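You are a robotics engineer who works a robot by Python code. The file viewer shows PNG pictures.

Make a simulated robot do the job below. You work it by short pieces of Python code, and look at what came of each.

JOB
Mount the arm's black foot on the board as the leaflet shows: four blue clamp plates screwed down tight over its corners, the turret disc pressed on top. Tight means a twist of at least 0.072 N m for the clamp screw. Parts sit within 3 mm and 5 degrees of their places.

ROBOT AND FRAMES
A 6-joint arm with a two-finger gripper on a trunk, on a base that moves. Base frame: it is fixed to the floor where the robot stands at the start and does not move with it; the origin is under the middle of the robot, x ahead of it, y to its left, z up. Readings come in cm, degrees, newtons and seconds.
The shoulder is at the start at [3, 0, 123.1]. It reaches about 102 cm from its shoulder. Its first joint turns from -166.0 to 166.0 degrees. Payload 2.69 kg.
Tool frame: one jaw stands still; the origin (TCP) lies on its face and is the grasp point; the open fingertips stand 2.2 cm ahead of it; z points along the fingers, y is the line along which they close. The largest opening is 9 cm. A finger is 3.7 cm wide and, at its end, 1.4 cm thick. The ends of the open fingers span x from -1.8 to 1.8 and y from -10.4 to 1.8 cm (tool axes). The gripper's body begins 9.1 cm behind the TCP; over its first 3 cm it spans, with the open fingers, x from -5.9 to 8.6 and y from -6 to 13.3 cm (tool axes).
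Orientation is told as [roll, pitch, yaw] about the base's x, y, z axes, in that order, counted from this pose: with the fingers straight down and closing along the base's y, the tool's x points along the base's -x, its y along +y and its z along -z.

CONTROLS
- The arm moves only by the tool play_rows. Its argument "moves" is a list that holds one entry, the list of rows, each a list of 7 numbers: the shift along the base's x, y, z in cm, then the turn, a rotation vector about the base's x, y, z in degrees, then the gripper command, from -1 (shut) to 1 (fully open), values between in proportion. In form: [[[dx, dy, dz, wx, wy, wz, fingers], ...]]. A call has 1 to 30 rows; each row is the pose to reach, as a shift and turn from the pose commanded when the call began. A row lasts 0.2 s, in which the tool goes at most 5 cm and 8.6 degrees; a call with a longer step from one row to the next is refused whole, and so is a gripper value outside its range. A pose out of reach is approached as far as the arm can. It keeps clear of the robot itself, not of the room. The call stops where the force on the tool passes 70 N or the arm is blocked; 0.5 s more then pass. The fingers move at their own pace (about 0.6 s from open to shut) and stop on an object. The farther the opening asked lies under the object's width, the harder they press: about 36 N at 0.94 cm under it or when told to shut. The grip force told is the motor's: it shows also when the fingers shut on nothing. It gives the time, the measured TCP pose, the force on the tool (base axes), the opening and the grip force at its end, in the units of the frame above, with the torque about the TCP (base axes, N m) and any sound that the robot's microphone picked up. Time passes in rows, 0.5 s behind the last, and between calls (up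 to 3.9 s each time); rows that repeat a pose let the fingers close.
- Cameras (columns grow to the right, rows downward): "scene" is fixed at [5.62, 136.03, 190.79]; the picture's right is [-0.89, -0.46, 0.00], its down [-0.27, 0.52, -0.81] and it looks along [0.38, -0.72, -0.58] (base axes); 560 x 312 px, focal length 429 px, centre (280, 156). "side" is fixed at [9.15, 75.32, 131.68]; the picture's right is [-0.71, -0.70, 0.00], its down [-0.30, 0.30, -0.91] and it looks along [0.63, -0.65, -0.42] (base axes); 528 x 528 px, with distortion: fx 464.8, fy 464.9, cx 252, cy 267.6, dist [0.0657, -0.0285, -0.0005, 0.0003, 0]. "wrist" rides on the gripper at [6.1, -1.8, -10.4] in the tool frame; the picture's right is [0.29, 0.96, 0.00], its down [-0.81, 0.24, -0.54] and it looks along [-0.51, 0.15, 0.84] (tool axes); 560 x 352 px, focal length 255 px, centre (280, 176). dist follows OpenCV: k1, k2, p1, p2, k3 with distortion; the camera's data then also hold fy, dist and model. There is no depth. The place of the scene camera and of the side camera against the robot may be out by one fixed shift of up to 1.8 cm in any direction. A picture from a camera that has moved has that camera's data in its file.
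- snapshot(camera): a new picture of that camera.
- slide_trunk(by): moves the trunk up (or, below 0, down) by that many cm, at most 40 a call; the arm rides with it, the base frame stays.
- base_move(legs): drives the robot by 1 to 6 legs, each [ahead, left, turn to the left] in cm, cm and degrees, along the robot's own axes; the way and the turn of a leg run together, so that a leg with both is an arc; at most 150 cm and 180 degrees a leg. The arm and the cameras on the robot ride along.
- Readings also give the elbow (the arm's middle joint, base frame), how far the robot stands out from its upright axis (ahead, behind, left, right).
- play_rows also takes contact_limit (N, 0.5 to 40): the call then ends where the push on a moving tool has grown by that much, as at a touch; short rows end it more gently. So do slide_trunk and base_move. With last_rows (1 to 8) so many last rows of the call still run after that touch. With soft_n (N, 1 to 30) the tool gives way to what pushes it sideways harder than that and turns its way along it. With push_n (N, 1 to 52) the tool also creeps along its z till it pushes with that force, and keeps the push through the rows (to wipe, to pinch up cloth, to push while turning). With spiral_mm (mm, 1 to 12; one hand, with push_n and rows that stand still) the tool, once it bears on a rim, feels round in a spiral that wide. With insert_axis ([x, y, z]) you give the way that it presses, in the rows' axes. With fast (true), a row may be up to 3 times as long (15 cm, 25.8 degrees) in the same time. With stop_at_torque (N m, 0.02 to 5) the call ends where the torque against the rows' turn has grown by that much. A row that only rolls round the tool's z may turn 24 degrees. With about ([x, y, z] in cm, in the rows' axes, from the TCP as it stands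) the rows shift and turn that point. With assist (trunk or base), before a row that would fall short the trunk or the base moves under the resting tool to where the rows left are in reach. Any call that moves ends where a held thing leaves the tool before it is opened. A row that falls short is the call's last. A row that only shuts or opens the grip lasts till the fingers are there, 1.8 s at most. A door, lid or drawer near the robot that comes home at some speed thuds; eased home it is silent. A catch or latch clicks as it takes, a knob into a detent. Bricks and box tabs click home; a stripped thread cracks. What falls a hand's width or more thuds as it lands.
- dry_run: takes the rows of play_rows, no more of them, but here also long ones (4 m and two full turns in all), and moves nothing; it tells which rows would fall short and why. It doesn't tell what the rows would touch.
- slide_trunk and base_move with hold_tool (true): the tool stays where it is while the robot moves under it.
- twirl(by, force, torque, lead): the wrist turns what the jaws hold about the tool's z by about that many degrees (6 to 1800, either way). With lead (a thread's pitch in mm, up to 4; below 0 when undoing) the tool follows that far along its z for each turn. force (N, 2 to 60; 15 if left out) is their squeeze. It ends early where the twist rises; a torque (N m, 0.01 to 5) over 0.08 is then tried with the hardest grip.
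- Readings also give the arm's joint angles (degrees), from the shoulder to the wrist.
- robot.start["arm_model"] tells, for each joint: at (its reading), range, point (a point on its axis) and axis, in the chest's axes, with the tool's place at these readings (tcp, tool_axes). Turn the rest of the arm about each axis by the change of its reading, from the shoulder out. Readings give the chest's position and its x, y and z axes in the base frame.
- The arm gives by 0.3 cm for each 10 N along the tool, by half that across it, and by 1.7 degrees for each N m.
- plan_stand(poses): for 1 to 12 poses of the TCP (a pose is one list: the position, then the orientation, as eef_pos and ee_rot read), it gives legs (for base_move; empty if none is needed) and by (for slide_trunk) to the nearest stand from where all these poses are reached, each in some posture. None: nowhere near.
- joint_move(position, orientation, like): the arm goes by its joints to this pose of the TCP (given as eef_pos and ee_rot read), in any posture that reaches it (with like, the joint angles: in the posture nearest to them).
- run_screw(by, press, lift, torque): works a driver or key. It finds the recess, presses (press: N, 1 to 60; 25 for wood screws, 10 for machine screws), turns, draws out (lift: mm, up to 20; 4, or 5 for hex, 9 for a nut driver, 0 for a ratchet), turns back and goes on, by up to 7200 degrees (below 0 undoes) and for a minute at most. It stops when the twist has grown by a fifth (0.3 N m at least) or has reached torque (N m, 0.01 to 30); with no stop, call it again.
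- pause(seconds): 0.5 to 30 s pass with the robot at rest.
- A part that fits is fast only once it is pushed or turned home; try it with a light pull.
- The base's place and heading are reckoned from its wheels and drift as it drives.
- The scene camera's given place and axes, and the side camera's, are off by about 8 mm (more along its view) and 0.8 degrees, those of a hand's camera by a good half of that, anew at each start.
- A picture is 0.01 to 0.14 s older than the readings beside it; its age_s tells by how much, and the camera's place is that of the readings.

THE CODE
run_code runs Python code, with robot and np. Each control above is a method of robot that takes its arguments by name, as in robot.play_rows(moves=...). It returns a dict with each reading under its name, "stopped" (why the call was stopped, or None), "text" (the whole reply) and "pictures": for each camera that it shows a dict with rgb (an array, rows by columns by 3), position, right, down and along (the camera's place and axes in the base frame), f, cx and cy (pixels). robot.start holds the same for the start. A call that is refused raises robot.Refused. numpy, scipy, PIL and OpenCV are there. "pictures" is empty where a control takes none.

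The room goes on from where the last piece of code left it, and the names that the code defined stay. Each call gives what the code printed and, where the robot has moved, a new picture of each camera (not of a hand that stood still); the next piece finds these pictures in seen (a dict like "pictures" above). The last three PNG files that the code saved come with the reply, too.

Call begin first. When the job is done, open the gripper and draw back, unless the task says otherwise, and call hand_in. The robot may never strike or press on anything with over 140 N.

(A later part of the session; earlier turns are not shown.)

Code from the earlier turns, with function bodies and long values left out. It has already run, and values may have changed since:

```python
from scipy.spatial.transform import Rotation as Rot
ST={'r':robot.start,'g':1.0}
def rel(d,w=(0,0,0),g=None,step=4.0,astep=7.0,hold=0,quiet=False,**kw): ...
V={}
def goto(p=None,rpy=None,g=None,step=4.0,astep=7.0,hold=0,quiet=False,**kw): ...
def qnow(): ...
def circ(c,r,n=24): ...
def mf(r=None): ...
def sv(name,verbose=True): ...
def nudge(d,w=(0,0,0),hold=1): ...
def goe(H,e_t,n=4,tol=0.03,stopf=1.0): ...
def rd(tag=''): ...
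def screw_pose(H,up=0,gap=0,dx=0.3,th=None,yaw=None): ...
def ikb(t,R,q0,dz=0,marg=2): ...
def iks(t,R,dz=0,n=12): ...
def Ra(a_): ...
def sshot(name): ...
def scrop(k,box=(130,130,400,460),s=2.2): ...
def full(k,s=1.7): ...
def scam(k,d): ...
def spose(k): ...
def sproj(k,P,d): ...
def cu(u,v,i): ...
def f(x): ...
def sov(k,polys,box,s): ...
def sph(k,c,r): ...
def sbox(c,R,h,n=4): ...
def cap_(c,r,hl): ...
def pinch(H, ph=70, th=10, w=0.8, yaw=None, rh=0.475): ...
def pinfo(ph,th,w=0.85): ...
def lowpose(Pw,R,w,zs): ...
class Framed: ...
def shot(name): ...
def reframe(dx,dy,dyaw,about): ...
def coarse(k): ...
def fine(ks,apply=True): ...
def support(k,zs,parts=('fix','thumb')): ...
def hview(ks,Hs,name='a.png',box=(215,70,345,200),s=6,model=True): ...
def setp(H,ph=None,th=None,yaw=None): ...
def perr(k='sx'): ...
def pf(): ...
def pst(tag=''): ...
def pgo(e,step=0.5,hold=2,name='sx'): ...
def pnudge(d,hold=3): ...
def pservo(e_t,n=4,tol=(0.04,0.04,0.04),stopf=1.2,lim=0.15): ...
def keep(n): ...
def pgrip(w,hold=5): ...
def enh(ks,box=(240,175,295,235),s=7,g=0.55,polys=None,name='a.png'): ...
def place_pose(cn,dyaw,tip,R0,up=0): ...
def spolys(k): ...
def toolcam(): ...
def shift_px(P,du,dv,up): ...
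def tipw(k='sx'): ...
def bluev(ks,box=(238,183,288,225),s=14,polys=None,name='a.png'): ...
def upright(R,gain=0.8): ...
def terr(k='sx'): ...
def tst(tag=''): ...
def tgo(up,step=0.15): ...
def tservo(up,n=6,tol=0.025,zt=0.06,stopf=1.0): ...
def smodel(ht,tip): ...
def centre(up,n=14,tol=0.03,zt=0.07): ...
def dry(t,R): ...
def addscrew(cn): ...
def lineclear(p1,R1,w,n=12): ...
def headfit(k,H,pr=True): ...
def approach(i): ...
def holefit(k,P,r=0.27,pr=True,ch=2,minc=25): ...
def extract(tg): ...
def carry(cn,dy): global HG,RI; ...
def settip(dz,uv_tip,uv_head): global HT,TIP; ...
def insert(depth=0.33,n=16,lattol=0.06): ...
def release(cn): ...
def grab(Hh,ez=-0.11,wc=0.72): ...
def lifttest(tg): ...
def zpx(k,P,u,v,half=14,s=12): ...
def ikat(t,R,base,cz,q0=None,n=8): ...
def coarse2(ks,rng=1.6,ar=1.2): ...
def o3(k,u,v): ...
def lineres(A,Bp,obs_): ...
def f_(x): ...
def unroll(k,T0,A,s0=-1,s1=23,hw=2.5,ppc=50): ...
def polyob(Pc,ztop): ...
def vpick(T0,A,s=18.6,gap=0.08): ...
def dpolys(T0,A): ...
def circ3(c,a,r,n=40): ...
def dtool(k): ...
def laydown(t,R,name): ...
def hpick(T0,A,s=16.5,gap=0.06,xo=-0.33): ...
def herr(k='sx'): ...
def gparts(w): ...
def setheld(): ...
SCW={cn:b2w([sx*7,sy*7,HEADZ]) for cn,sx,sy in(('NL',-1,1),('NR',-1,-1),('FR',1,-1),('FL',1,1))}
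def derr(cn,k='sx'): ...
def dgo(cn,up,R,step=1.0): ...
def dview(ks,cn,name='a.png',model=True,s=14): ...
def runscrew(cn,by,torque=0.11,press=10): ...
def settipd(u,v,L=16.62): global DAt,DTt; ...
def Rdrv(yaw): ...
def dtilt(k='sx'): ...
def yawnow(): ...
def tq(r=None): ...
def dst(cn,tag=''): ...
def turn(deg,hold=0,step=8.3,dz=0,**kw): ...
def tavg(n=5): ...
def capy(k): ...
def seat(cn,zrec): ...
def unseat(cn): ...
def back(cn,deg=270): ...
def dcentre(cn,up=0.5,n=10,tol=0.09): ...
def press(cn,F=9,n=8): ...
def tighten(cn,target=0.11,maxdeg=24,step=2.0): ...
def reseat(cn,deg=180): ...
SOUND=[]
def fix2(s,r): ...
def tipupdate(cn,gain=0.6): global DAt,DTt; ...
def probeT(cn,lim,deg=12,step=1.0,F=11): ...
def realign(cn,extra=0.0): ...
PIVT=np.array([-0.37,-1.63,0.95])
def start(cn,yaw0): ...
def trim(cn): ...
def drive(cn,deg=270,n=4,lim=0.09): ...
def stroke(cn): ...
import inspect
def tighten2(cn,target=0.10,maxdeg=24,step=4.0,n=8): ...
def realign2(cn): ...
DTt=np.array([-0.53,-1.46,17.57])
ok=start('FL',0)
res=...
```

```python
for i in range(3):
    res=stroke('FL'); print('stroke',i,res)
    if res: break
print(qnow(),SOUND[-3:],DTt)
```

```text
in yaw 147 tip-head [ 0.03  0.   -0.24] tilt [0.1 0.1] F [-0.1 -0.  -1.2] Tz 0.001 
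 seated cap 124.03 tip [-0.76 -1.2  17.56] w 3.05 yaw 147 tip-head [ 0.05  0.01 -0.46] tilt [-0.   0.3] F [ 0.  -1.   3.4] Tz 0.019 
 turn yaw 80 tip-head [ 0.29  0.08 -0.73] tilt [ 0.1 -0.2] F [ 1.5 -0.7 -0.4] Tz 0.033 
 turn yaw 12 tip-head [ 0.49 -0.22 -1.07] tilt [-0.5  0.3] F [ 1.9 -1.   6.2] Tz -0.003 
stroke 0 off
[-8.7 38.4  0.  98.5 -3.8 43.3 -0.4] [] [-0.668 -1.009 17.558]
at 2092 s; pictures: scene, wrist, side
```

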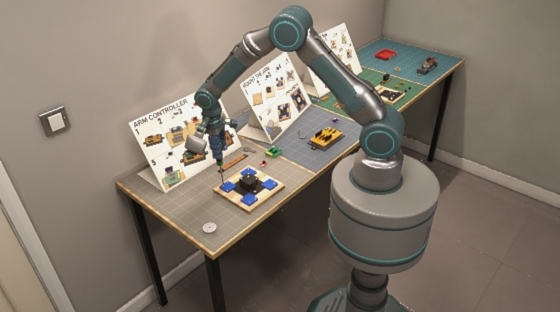

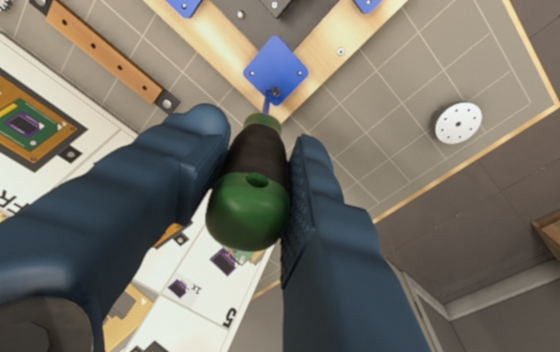

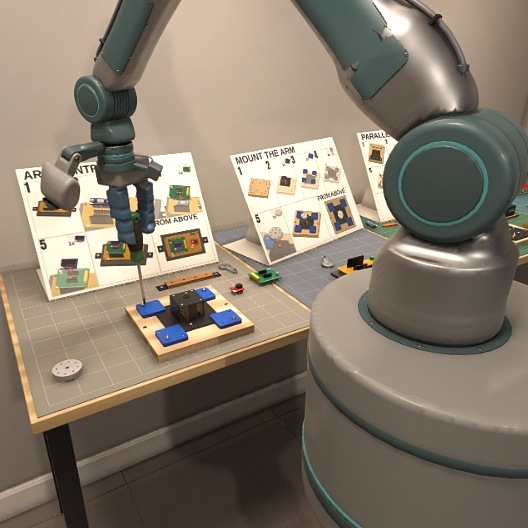

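```python
keep('off0')
rel([0,0,2.0],step=0.3,quiet=True,hold=2); sv('sx',False); keep('off1')
print('cap',capy('sx'))
DTt=np.array([-0.53,-1.48,17.57]); DAt=(PIVT-DTt)/np.linalg.norm(PIVT-DTt); setheld()
dst('FL')
enh(['off0','off1'],box=(245,60,295,115),s=12,g=0.75,name='a.png',polys=(lambda k:[circ(SCW['FL'],0.42),circ3(V[k]['t']+V[k]['Rt']@DTt,np.array([0,0,1.]),0.04),circ3(V[k]['t']+V[k]['Rt']@(DTt+0.5*DAt),np.array([0,0,1.]),0.29)]))
```

```text
cap 123.76361542094226
 yaw 12 tip-head [ 0.17 -0.51  0.61] tilt [0.4 1.3] F [-0.1  0.4 -1.1] Tz 0.007 
at 2094 s; pictures: scene, wrist, side, a.png
```

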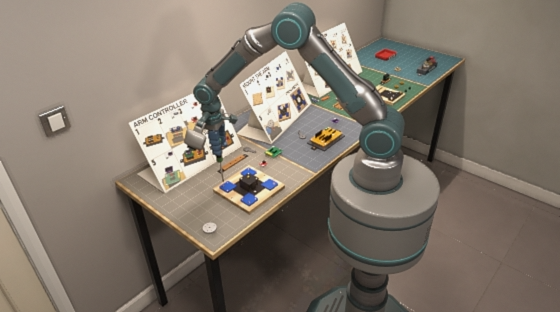

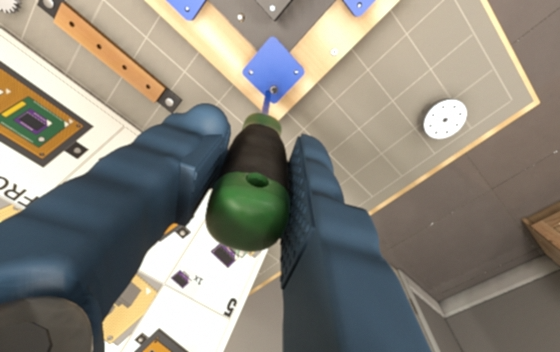

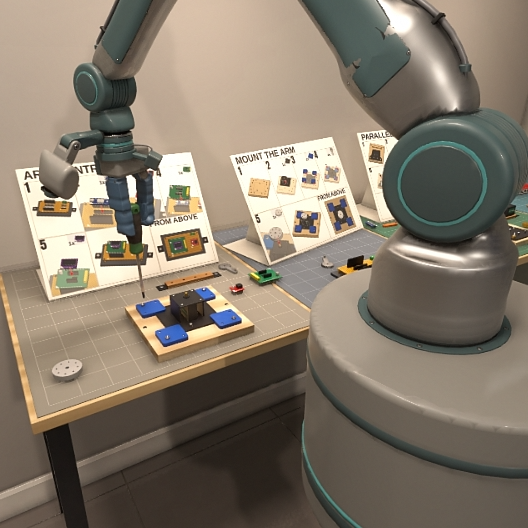

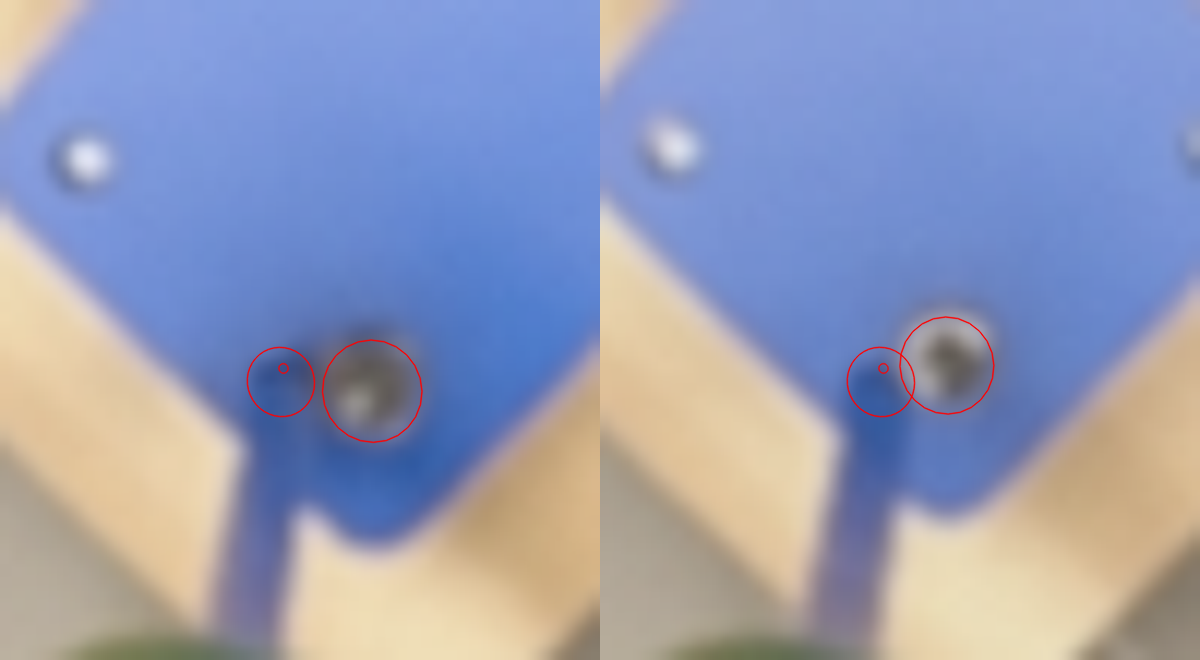

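```python
DTt=np.array([-0.42,-1.47,17.57]); DAt=(PIVT-DTt)/np.linalg.norm(PIVT-DTt); setheld()
dgo('FL',1.0,Rdrv(yawnow()))
d=qnow()[6]+138; turn(-d,hold=1); sv('sx',False)
assert dcentre('FL',0.9,tol=0.06); keep('d0'); headfit('d0',SCW['FL'])
assert dcentre('FL',0.3,tol=0.06); keep('d1')
ok=seat('FL',-0.25); dst('FL','seated'); keep('d2'); print('tool-frame err',(ST['cR'].T@derr('FL')).round(2))
dview(['d0','d1','d2'],'FL')
```

```text
tip-head [-0.01  0.    0.95] tilt [-0.12  0.14] F [-0.2  0.4 -0.4]
head d0 offset (u,f) [-0.02   0.012] score 40
 in yaw 147 tip-head [-0.04  0.05 -0.06] tilt [ 0.1 -0.1] F [-0.   0.2 -0.8] Tz -0.003 
seated yaw 147 tip-head [ 0.   -0.01 -0.67] tilt [0.  0.1] F [ 0.3 -1.3  2.7] Tz 0.010 
tool-frame err [0.01 0.02 0.67]
at 2110 s; pictures: scene, wrist, side, a.png
```

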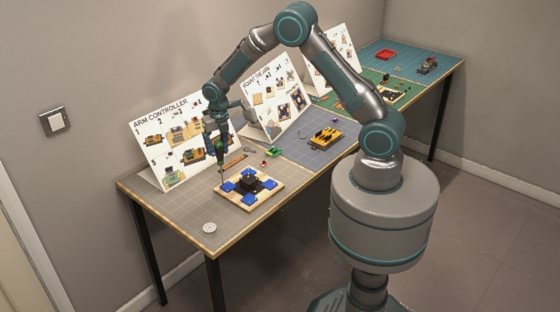

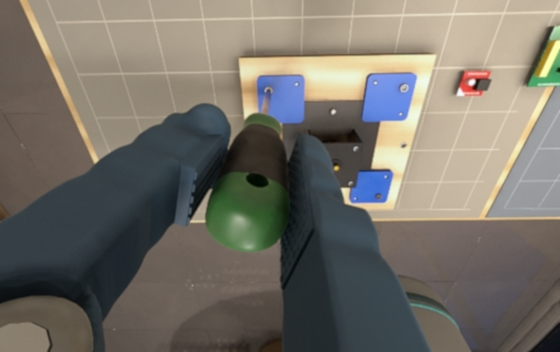

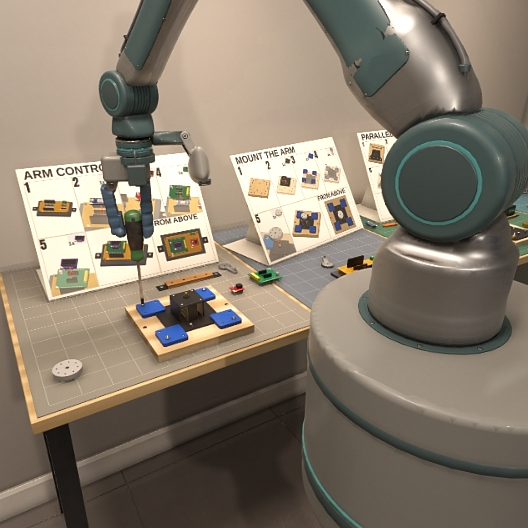

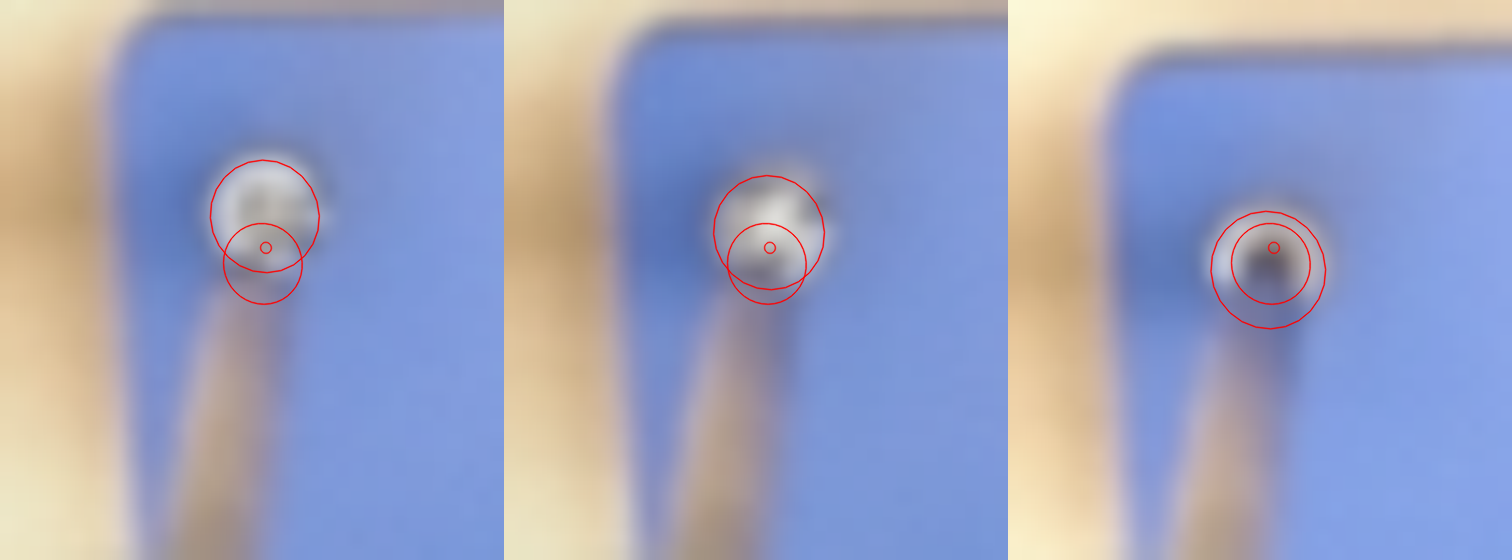

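```python
res=drive('FL'); print(res,DTt)
for i in range(1):
    if res: break
    res=stroke('FL'); print('stroke',i,res)
print(qnow(),SOUND[-3:],DTt)
```

```text
turn yaw 80 tip-head [ 0.   -0.05 -0.82] tilt [ 0.1 -0.1] F [-1.4 -0.2  6.4] Tz -0.038 
 turn yaw 12 tip-head [-0.02 -0.04 -0.81] tilt [0.1 0.1] F [-1.2  1.   6.2] Tz -0.028 
 turn yaw -55 tip-head [-0.01  0.01 -0.83] tilt [-0.  -0.3] F [-0.1  0.   4.4] Tz -0.019 
 turn yaw -123 tip-head [-0.01 -0.   -0.86] tilt [-0.4  0.5] F [2.1 0.2 5.2] Tz 0.022 
None [-0.477 -1.43  17.569]
 in yaw 147 tip-head [-0.01  0.   -0.57] tilt [ 0.3 -0.1] F [ 0.3 -0.2 -0.9] Tz -0.023 
 seated cap 124.23 tip [-0.48 -1.43 17.57] w 3.05 yaw 147 tip-head [-0.07 -0.01 -0.84] tilt [ 0.4 -0.2] F [-0.8  0.3  3. ] Tz 0.029 
 turn yaw 80 tip-head [-0.03 -0.07 -0.87] tilt [-0.2 -0.6] F [-1.5 -0.2  6.6] Tz -0.010 
 turn yaw 12 tip-head [-0.06 -0.02 -0.88] tilt [0.1 0.2] F [-0.7  0.2  6.1] Tz -0.000 
 turn yaw -55 tip-head [-0.02  0.01 -0.89] tilt [-0. -0.] F [0.7 1.  5.7] Tz 0.003 
 turn yaw -123 tip-head [-0.01  0.   -0.92] tilt [-0.2  0.4] F [ 0.9 -1.1  5.9] Tz -0.023 
stroke 0 None
[ -5.   40.    0.   94.8   1.1  45.3 127.2] [] [-0.581 -1.43  17.569]
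at 2152 s; pictures: scene, wrist, side
```

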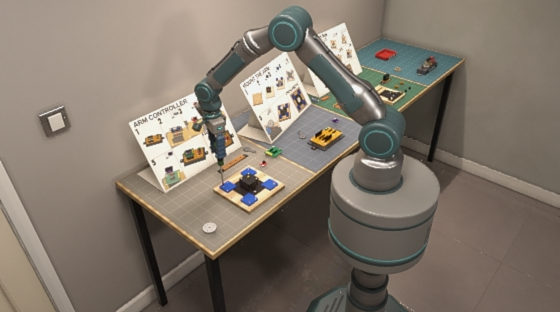

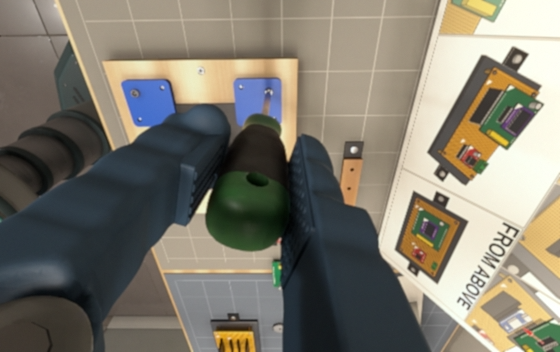

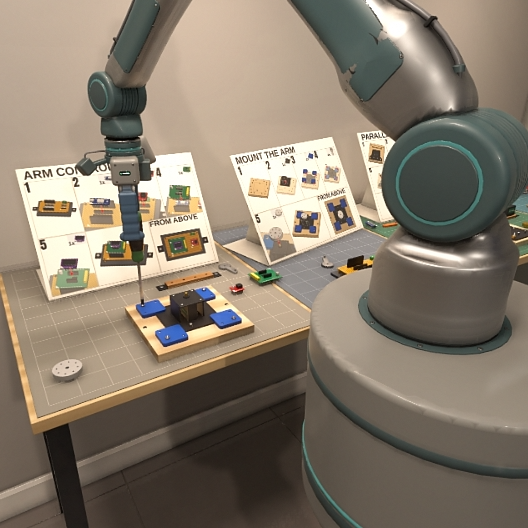

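```python
for i in range(3):
    res=stroke('FL'); print('stroke',i,res)
    if res: break
print(qnow(),SOUND[-3:],DTt)
```

```text
in yaw 147 tip-head [ 0.    0.   -0.71] tilt [ 0.3 -0.1] F [-0.1  0.3 -0.8] Tz -0.012 
 seated cap 124.61 tip [-0.58 -1.43 17.57] w 3.05 yaw 147 tip-head [-0.05  0.   -0.9 ] tilt [0.6 0.2] F [-0.9 -1.1  3.4] Tz 0.008 
 turn yaw 80 tip-head [-0.   -0.05 -0.94] tilt [ 0.2 -0.8] F [-0.6 -0.1  4.9] Tz -0.010 
 turn yaw 12 tip-head [-0.06 -0.04 -0.93] tilt [0.2 0.1] F [0.1 0.3 8. ] Tz -0.024 
 turn yaw -55 tip-head [-0.02  0.03 -0.95] tilt [-0.1 -0.3] F [0.  0.9 7.7] Tz 0.010 
 turn yaw -123 tip-head [-0.    0.03 -0.98] tilt [ 0.1 -0.1] F [ 1.5 -2.2  8. ] Tz -0.036 
stroke 0 None
 in yaw 147 tip-head [-0.   -0.08 -0.78] tilt [ 0.1 -0.1] F [ 0.   0.1 -1. ] Tz 0.004 
 seated cap 124.96 tip [-0.7  -1.4  17.57] w 3.05 yaw 147 tip-head [-0.03 -0.02 -0.96] tilt [ 0.3 -0.2] F [-0.9 -0.4  3.1] Tz -0.014 
 turn yaw 80 tip-head [-0.05 -0.07 -1.  ] tilt [ 0.3 -0.3] F [-1.4 -0.6  6.4] Tz -0.002 
 turn yaw 12 tip-head [-0.1  -0.03 -0.99] tilt [-0.5 -0.2] F [-0.3  1.7  5.7] Tz 0.020 
 turn yaw -12 tip-head [-0.05  0.   -0.99] tilt [-0.2  0.5] F [ 0.4 -0.4 -0.9] Tz -0.007 stopped in row 5: the torque grew by the amount asked; the commanded pose is now the measured one
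stroke 1 stop
[-8.3 39.1  0.  96.8 -1.1 45.6 20.9] [] [-0.829 -1.415 17.565]
at 2204 s; pictures: scene, wrist, side
```

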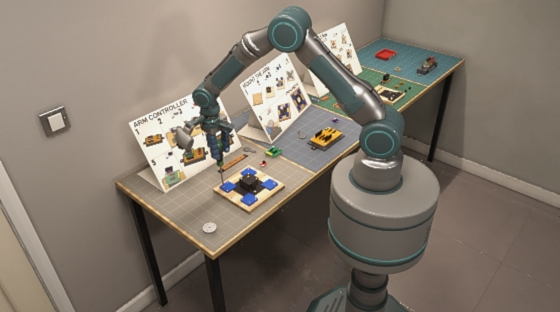

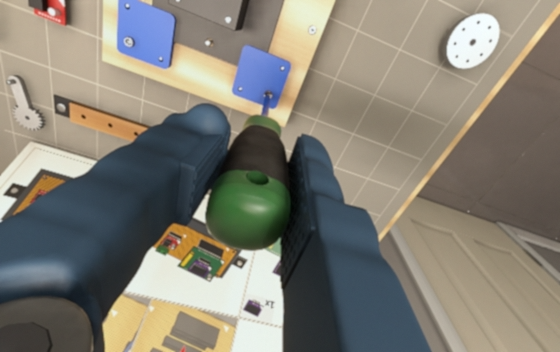

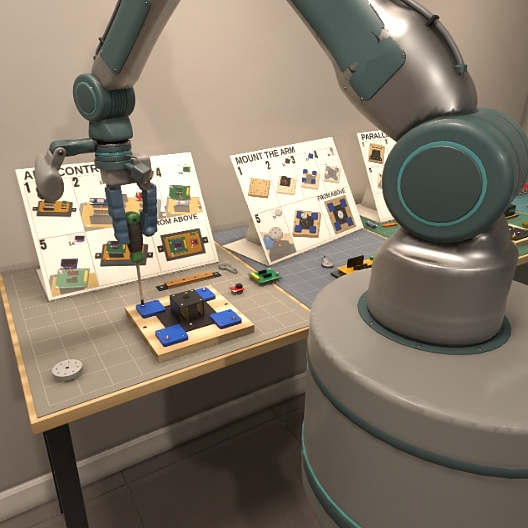

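```python
press('FL',9); trim('FL'); press('FL',12)
def tighten3(cn,target=0.125,maxdeg=40,step=4.0,n=4):
    tot=0; log=[]
    while tot<maxdeg:
        r=turn(step,step=1.0,hold=0); t0=tq(r); tot+=step; m,s=tavg(n); log.append(t0); print('  +%.1f deg T0 %.3f T %.3f (raw %.3f, sd %.3f) F'%(tot,t0,m[0],m[1],s[0]),mf().round(1),'q6',qnow()[6])
        if (len(log)>2 and np.mean(log[-3:])>target) or SOUND: break
    sv('sx',False); dst(cn,'end'); return log
log=tighten3('FL',0.125,36)
print(qnow(),SOUND[-3:],DTt)
```

```text
pressed yaw -12 tip-head [-0.04  0.01 -0.99] tilt [0.2 0.7] F [-1.5  0.4  7.9] Tz 0.022 
pressed yaw -12 tip-head [-0.01  0.   -0.99] tilt [0.1 0.1] F [-1.4  1.  10.4] Tz -0.006 
  +4.0 deg T0 0.052 T 0.024 (raw 0.020, sd 0.025) F [ 0.1 -0.4 10. ] q6 23.8
  +8.0 deg T0 0.031 T 0.046 (raw 0.042, sd 0.015) F [0.4 1.2 8. ] q6 27.5
  +12.0 deg T0 0.093 T 0.035 (raw 0.015, sd 0.022) F [-0.7  0.8  9.6] q6 32.1
  +16.0 deg T0 0.022 T 0.026 (raw 0.010, sd 0.007) F [-0.4  0.6  7.6] q6 35.5
  +20.0 deg T0 0.074 T 0.019 (raw 0.010, sd 0.014) F [-0.1  1.2  7.2] q6 39.1
  +24.0 deg T0 0.075 T 0.037 (raw 0.020, sd 0.004) F [-0.5  1.3  7.6] q6 42.6
  +28.0 deg T0 0.052 T 0.033 (raw 0.023, sd 0.018) F [0.3 1.  7.3] q6 46.3
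  +32.0 deg T0 0.059 T 0.043 (raw 0.035, sd 0.019) F [-0.   1.1  9.3] q6 50.1
  +36.0 deg T0 0.042 T 0.038 (raw 0.040, sd 0.010) F [1.1 1.5 7.2] q6 54.2
end yaw -47 tip-head [ 0.03 -0.01 -0.99] tilt [-0.5  0.2] F [1.1 1.5 7.2] Tz 0.034 
[-7.1 39.9  0.  95.2  0.9 45.8 54.2] [] [-0.86  -1.416 17.564]
at 2237 s; pictures: scene, wrist, side
```

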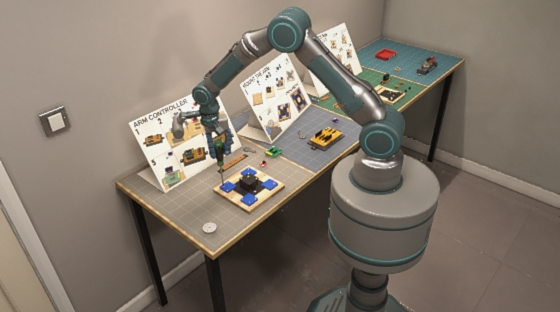

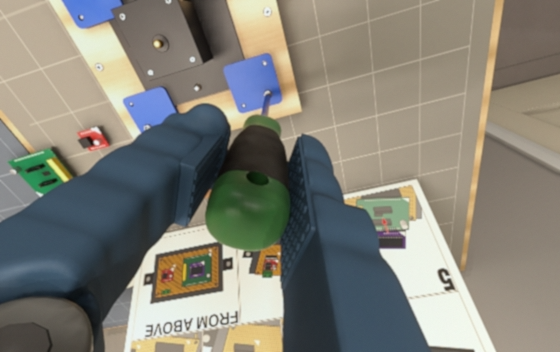

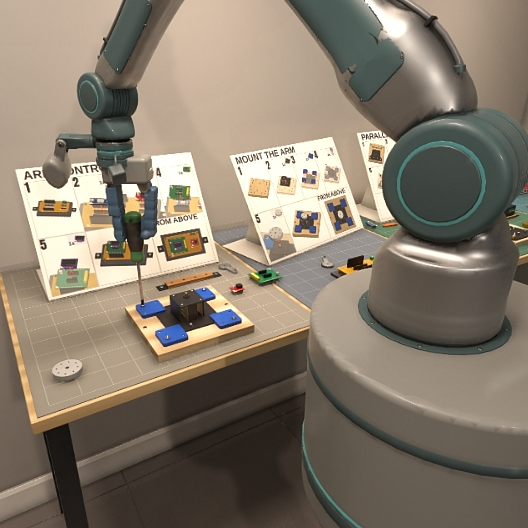

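```python
trim('FL'); press('FL',13)
log=tighten3('FL',0.125,40)
print(qnow(),SOUND[-3:],DTt)
```

```text
pressed yaw -47 tip-head [ 0.01 -0.01 -0.99] tilt [-0.4  0.4] F [ 1.1  0.7 11.2] Tz 0.006 
  +4.0 deg T0 0.118 T 0.026 (raw 0.012, sd 0.023) F [-0.1  0.7 11.1] q6 57.5
  +8.0 deg T0 0.059 T 0.030 (raw 0.030, sd 0.020) F [-0.  -0.3 11.2] q6 62.3
  +12.0 deg T0 0.132 T 0.050 (raw 0.048, sd 0.014) F [-0.  -0.5  9. ] q6 66.1
  +16.0 deg T0 0.090 T 0.060 (raw 0.070, sd 0.008) F [-0.2 -0.2  8.7] q6 69.3
  +20.0 deg T0 0.071 T 0.041 (raw 0.038, sd 0.011) F [ 0.5 -0.4  8.6] q6 73.8
  +24.0 deg T0 0.072 T 0.056 (raw 0.060, sd 0.022) F [-0.1 -0.2  8.6] q6 77.4
  +28.0 deg T0 0.122 T 0.040 (raw 0.045, sd 0.032) F [-0.4 -0.2  9.5] q6 81.0
  +32.0 deg T0 0.118 T 0.015 (raw 0.023, sd 0.039) F [-0.3 -0.4  9.9] q6 85.0
  +36.0 deg T0 0.076 T 0.063 (raw 0.053, sd 0.023) F [-0.2  0.3 10.1] q6 88.3
  +40.0 deg T0 0.074 T 0.049 (raw 0.048, sd 0.034) F [-1.  -0.3  8. ] q6 92.5
end yaw -87 tip-head [ 0.02  0.01 -1.02] tilt [0.2 0.5] F [-1.  -0.3  8. ] Tz 0.039 
[-6.  40.8  0.  93.5  1.5 46.5 92.5] [] [-0.837 -1.427 17.565]
at 2271 s; pictures: scene, wrist, side
```

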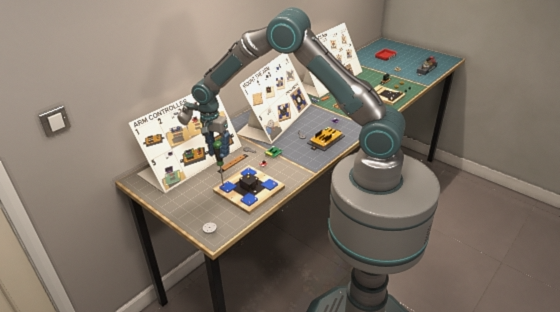

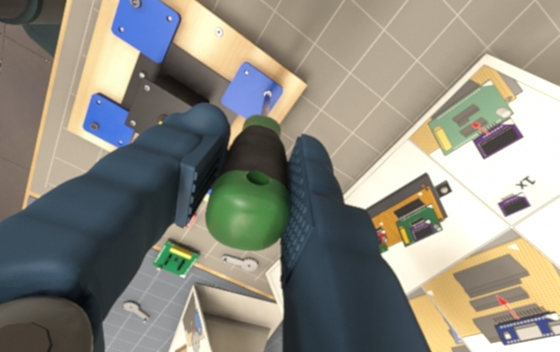

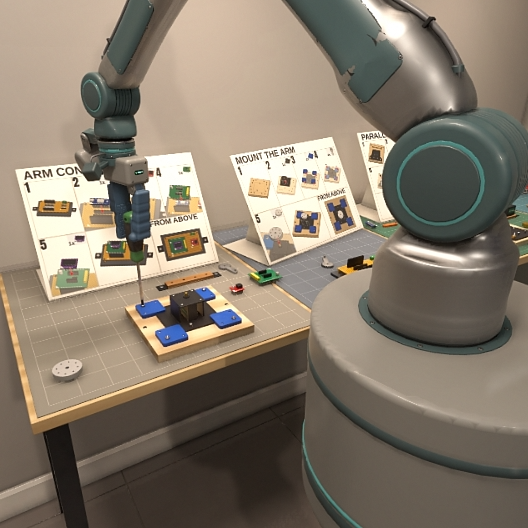

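```python
trim('FL'); press('FL',14)
log=tighten3('FL',0.125,28)
print(qnow(),SOUND[-3:],DTt)
```

```text
pressed yaw -87 tip-head [ 0.01  0.   -1.03] tilt [0.1 0.6] F [-0.8 -1.2 12.2] Tz 0.025 
  +4.0 deg T0 0.176 T 0.079 (raw 0.065, sd 0.022) F [-0.1  0.5 11.4] q6 95.5
  +8.0 deg T0 0.216 T 0.093 (raw 0.103, sd 0.026) F [ 0.4 -0.4 11.7] q6 99.9
  +12.0 deg T0 0.146 T 0.071 (raw 0.068, sd 0.029) F [ 0.3  0.2 11. ] q6 103.3
end yaw -99 tip-head [ 0.01 -0.   -1.02] tilt [0.4 0.2] F [ 0.3  0.2 11. ] Tz 0.045 
[ -5.4  40.8   0.   93.6   2.1  46.2 103.3] [] [-0.842 -1.442 17.565]
at 2282 s; pictures: scene, wrist, side
```

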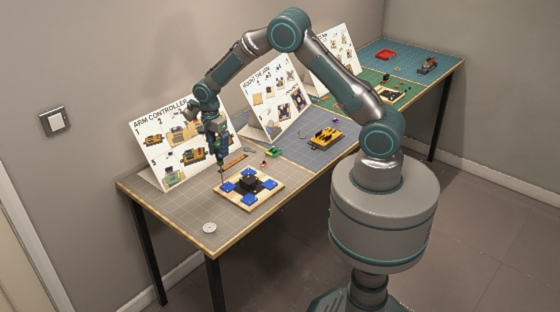

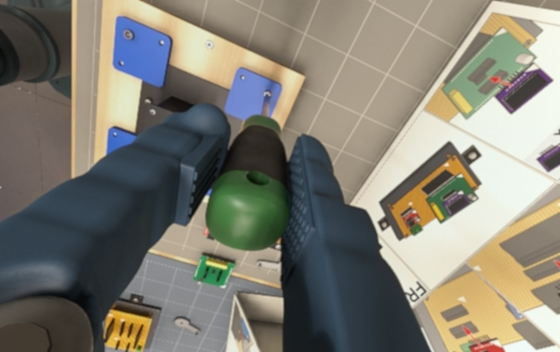

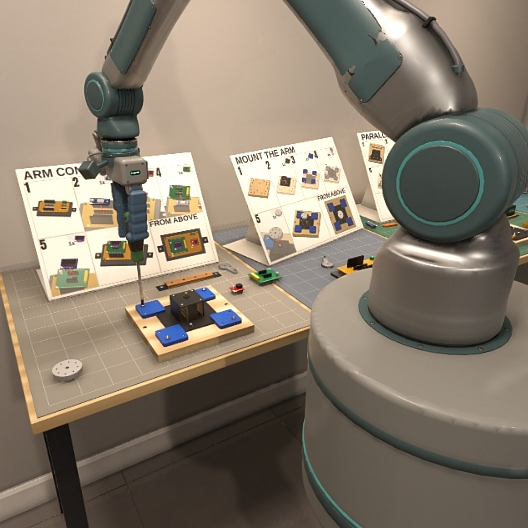

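```python
turn(-2.5,hold=1); sv('sx',False); unseat('FL'); dst('FL'); print('cap',capy('sx'))
DTt=np.array([-0.82,-1.45,17.565]); DAt=(PIVT-DTt)/np.linalg.norm(PIVT-DTt); setheld()
cn='NL'
rel([0,0,max(0,SCW[cn][2]+7-(ST['cp']+ST['cR']@DTt)[2])],quiet=True)
R=Rdrv(yawnow()); goto(SCW[cn]+[0,0,7]-R@DTt,R,step=2.5,quiet=True,hold=1)
turn(-(qnow()[6]+20),hold=1); sv('sx',False); R=Rdrv(yawnow()); dgo(cn,2.0,R,1.5); print(qnow())
assert dcentre(cn,0.4,tol=0.06); keep('d0'); assert dcentre(cn,-0.2,tol=0.06); keep('d1')
ok=seat(cn,-0.8); dst(cn,'seated'); keep('d2'); print(ok)
dview(['d0','d1','d2'],'NL')
```

```text
yaw -97 tip-head [-0.19  0.01 -0.19] tilt [0.2 0.1] F [-0.4 -0.3 -1.2] Tz -0.005 
cap 125.24858821725445
tip-head [-0.01  0.04  2.1 ] tilt [-0.03  0.23] F [-0.3  0.2 -0.9]
[-15.4  22.2   0.  122.4  -2.1  36.6 -13.1]
 in yaw 30 tip-head [-0.06  0.07 -0.5 ] tilt [-0.   0.2] F [-0.3 -0.2 -0.7] Tz -0.031 
seated yaw 30 tip-head [-0.02 -0.01 -0.88] tilt [0.2 0.4] F [-0.7 -0.2  3.2] Tz -0.002 
True
at 2301 s; pictures: scene, wrist, side, a.png
```

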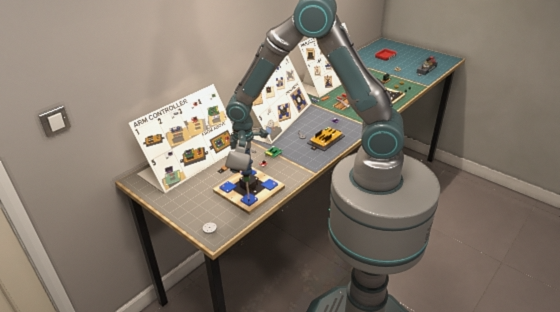

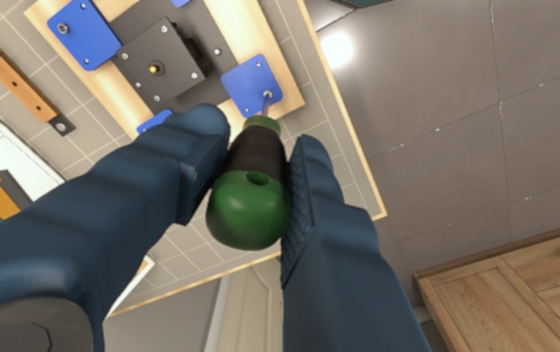

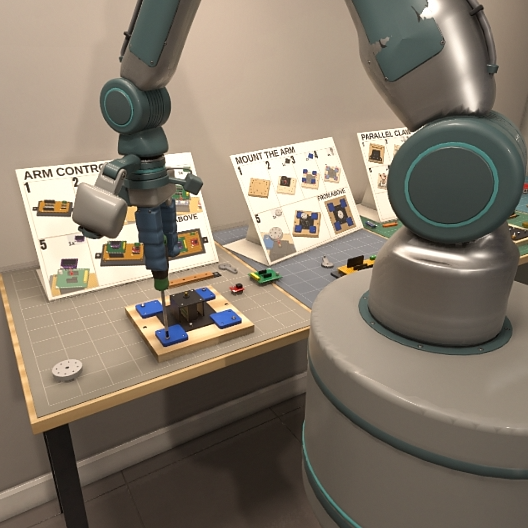

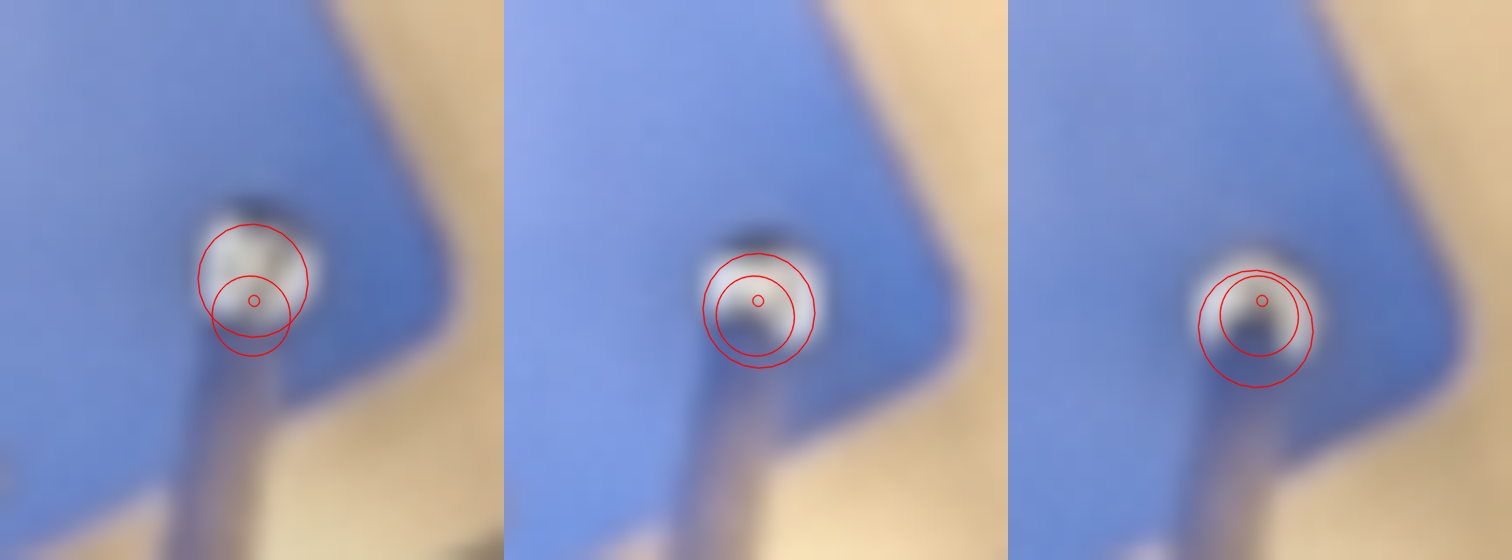

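```python
press('NL',9); log=[]
for i in range(26):
    r=turn(4,step=1.0,hold=0); t0=tq(r); log.append(t0); m,s=tavg(2); print('  +%d T0 %.3f T %.3f F'%(4*i+4,t0,m[0]),mf().round(1))
    if (len(log)>1 and np.mean(log[-2:])>0.125) or t0>0.17 or SOUND: break
    if mf()[2]<7.5 or i%4==3:
        sv('sx',False); 
        if np.hypot(*derr('NL')[:2])>0.25: print('off'); break
        press('NL',12 if derr('NL')[2]<-0.96 else 10)
sv('sx',False); dst('NL'); print(tavg(5),SOUND)
```

```text
pressed yaw 30 tip-head [-0.02  0.   -0.89] tilt [0.3 0.3] F [-1.7  0.7  8.8] Tz -0.012 
  +4 T0 -0.040 T 0.007 F [-1.3  0.8  6.2]
pressed yaw 26 tip-head [ 0.    0.01 -0.91] tilt [ 0.1 -0.1] F [-1.1  1.1  8.4] Tz 0.017 
  +8 T0 -0.024 T -0.042 F [-0.8  0.3  8. ]
  +12 T0 -0.040 T -0.035 F [-0.2  0.5  7.1]
pressed yaw 19 tip-head [ 0.03 -0.   -1.  ] tilt [ 0.2 -0.1] F [-1.5  1.1 12.3] Tz 0.050 
  +16 T0 0.066 T 0.028 F [-1.2  0.9 12. ]
pressed yaw 14 tip-head [ 0.06 -0.02 -1.  ] tilt [0.1 0.3] F [-1.2  0.9 12. ] Tz 0.042 
  +20 T0 0.065 T 0.008 F [-0.7  0.9 11.7]
  +24 T0 0.061 T 0.067 F [-0.8  1.1  8.8]
  +28 T0 0.121 T 0.112 F [-1.2  0.6 11.6]
  +32 T0 0.148 T 0.112 F [-0.1  0.7  8.7]
 yaw -1 tip-head [ 0.09 -0.03 -1.  ] tilt [-0.2 -0.1] F [-0.1  0.7  8.7] Tz 0.098 
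(array([0.092, 0.094]), array([0.025, 0.027])) []
at 2325 s; pictures: scene, wrist, side
```

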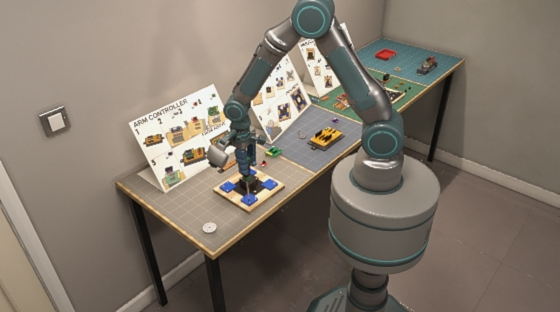

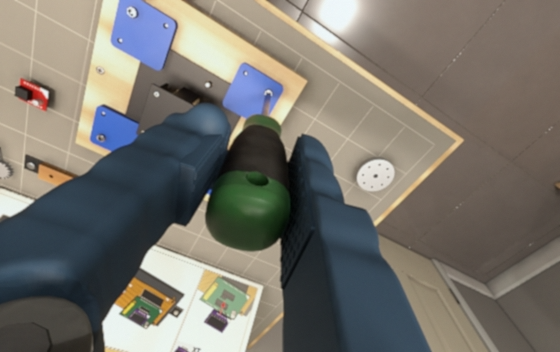

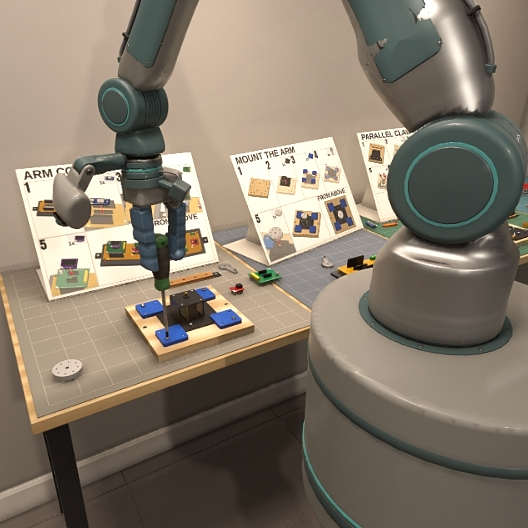

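```python
turn(-3,hold=1); sv('sx',False); tipupdate('NL',0.5); unseat('NL'); dst('NL'); print('cap',capy('sx'),DTt)
rel([0,0,8],step=1.5,quiet=True,hold=1); sv('sx',False); keep('end4')
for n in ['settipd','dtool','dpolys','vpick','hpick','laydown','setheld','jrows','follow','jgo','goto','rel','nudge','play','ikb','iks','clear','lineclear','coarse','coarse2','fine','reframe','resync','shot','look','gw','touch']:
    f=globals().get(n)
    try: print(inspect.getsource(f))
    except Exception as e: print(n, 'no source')
```

```text
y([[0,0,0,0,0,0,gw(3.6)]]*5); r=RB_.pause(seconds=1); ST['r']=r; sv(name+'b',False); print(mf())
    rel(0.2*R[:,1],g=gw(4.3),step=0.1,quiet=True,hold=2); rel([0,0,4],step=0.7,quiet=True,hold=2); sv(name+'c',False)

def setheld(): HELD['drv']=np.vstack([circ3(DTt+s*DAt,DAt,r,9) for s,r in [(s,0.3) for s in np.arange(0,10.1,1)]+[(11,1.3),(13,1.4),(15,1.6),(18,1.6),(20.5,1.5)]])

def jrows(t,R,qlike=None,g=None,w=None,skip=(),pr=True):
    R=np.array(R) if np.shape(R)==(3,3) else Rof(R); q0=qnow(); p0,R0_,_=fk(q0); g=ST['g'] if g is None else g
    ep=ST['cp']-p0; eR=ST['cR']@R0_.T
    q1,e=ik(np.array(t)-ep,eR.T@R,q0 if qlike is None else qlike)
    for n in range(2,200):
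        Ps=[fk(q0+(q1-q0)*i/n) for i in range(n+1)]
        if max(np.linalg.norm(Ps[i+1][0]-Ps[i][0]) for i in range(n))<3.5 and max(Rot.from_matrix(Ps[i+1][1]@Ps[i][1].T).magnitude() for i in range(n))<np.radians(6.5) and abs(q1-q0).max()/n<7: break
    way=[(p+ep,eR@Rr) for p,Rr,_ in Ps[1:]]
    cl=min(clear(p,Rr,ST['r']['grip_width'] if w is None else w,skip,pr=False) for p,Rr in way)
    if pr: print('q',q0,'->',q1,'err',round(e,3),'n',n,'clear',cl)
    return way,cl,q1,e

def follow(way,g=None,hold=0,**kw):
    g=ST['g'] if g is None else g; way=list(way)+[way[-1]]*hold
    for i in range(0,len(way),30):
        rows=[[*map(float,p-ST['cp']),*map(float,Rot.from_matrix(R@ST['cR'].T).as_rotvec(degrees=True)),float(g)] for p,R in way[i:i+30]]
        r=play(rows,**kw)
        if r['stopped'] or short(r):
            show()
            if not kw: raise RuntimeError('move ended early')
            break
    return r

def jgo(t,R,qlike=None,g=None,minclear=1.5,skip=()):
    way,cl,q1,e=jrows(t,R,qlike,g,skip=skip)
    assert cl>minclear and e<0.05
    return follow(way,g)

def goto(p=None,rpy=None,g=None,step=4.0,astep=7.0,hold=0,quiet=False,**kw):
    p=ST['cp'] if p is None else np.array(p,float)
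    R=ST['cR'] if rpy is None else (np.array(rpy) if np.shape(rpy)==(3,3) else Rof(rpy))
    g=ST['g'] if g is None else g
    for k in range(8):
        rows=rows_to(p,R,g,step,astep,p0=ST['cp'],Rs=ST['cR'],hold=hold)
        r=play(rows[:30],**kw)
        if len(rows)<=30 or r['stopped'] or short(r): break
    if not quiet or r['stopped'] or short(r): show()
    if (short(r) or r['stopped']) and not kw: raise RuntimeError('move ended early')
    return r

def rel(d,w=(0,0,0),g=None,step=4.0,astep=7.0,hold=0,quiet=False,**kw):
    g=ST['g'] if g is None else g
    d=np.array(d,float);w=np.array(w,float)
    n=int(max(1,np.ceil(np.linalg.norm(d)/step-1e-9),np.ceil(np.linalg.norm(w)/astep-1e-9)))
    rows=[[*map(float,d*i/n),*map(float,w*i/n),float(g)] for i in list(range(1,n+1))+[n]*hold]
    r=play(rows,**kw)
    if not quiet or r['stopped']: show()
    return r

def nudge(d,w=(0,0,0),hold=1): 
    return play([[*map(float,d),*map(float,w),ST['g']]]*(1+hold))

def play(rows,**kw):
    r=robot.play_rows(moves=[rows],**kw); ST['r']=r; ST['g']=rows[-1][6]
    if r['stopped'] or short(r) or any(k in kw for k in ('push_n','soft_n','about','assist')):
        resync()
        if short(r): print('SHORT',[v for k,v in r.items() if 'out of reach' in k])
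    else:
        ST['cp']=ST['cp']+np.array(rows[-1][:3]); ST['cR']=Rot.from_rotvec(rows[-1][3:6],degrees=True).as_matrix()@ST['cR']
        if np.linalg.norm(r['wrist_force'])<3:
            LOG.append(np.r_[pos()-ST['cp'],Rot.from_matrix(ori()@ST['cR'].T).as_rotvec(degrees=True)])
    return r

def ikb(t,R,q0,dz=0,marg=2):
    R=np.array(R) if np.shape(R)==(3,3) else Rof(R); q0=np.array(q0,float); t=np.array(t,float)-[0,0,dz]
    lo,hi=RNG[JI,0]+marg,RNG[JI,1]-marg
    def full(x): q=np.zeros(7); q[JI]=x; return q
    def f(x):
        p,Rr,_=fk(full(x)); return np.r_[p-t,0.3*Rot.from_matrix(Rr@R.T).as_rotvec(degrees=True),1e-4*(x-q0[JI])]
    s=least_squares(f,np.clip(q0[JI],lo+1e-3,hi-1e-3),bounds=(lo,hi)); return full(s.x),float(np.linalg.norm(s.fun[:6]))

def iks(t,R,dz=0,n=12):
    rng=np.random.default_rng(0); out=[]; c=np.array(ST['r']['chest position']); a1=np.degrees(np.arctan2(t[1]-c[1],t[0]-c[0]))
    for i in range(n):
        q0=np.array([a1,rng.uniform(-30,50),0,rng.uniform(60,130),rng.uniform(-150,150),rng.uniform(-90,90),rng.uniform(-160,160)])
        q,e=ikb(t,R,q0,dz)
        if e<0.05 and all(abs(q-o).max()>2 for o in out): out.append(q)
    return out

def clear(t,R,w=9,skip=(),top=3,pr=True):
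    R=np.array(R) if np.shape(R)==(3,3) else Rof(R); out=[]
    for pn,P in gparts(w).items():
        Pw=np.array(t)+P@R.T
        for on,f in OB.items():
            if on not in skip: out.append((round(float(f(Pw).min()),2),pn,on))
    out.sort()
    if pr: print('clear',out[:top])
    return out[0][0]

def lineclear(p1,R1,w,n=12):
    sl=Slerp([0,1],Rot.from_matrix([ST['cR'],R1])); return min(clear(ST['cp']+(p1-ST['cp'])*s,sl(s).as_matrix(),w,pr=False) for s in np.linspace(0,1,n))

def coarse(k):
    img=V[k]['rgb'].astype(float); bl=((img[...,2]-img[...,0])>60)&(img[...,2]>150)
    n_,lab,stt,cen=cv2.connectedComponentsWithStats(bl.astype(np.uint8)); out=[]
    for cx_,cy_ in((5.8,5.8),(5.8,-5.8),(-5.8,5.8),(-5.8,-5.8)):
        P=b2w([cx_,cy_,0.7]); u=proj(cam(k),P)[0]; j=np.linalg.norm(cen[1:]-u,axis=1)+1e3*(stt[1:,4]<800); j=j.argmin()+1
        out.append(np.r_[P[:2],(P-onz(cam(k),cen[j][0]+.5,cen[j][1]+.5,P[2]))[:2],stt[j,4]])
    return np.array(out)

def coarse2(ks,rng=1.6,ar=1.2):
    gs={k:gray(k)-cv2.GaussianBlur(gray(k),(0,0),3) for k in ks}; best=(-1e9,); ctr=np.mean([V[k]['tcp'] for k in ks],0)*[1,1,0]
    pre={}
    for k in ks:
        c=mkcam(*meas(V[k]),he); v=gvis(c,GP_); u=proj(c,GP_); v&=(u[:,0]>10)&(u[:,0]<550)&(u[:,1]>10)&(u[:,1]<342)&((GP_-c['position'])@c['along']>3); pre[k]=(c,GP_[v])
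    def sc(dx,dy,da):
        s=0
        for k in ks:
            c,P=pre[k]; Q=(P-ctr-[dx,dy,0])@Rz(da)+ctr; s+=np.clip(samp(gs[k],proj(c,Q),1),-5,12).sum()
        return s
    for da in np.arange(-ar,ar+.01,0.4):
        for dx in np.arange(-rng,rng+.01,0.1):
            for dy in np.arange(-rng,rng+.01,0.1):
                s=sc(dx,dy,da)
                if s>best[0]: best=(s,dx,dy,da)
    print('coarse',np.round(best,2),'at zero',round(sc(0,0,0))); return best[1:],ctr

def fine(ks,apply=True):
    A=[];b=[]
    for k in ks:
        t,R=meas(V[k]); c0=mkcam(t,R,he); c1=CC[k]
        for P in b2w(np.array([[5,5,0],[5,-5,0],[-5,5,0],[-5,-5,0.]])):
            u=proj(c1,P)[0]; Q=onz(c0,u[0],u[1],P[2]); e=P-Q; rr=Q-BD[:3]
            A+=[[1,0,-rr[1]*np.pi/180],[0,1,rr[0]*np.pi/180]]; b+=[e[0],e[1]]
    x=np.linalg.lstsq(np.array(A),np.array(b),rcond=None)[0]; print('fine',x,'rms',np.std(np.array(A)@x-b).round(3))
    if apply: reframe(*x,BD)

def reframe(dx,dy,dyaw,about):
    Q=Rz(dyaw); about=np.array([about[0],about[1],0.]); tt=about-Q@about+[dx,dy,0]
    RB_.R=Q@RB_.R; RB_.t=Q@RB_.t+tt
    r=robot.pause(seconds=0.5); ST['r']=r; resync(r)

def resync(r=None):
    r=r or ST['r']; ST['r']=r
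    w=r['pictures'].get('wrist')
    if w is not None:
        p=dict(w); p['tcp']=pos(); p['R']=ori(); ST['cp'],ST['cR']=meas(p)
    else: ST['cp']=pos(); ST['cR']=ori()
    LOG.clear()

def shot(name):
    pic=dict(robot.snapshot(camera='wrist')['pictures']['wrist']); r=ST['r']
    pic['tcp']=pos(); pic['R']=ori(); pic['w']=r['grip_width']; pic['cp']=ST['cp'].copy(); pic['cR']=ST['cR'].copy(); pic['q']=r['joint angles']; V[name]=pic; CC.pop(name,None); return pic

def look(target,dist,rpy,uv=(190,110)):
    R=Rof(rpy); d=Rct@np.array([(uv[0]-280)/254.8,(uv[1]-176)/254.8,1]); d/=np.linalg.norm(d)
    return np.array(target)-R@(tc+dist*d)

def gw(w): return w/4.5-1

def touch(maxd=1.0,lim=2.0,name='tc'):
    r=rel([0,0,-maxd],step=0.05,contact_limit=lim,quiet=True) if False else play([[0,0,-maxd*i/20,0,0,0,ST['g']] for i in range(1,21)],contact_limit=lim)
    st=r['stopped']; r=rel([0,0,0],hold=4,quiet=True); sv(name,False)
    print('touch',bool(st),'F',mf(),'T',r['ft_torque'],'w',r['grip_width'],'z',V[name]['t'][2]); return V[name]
at 2329 s; pictures: scene, wrist, side
```

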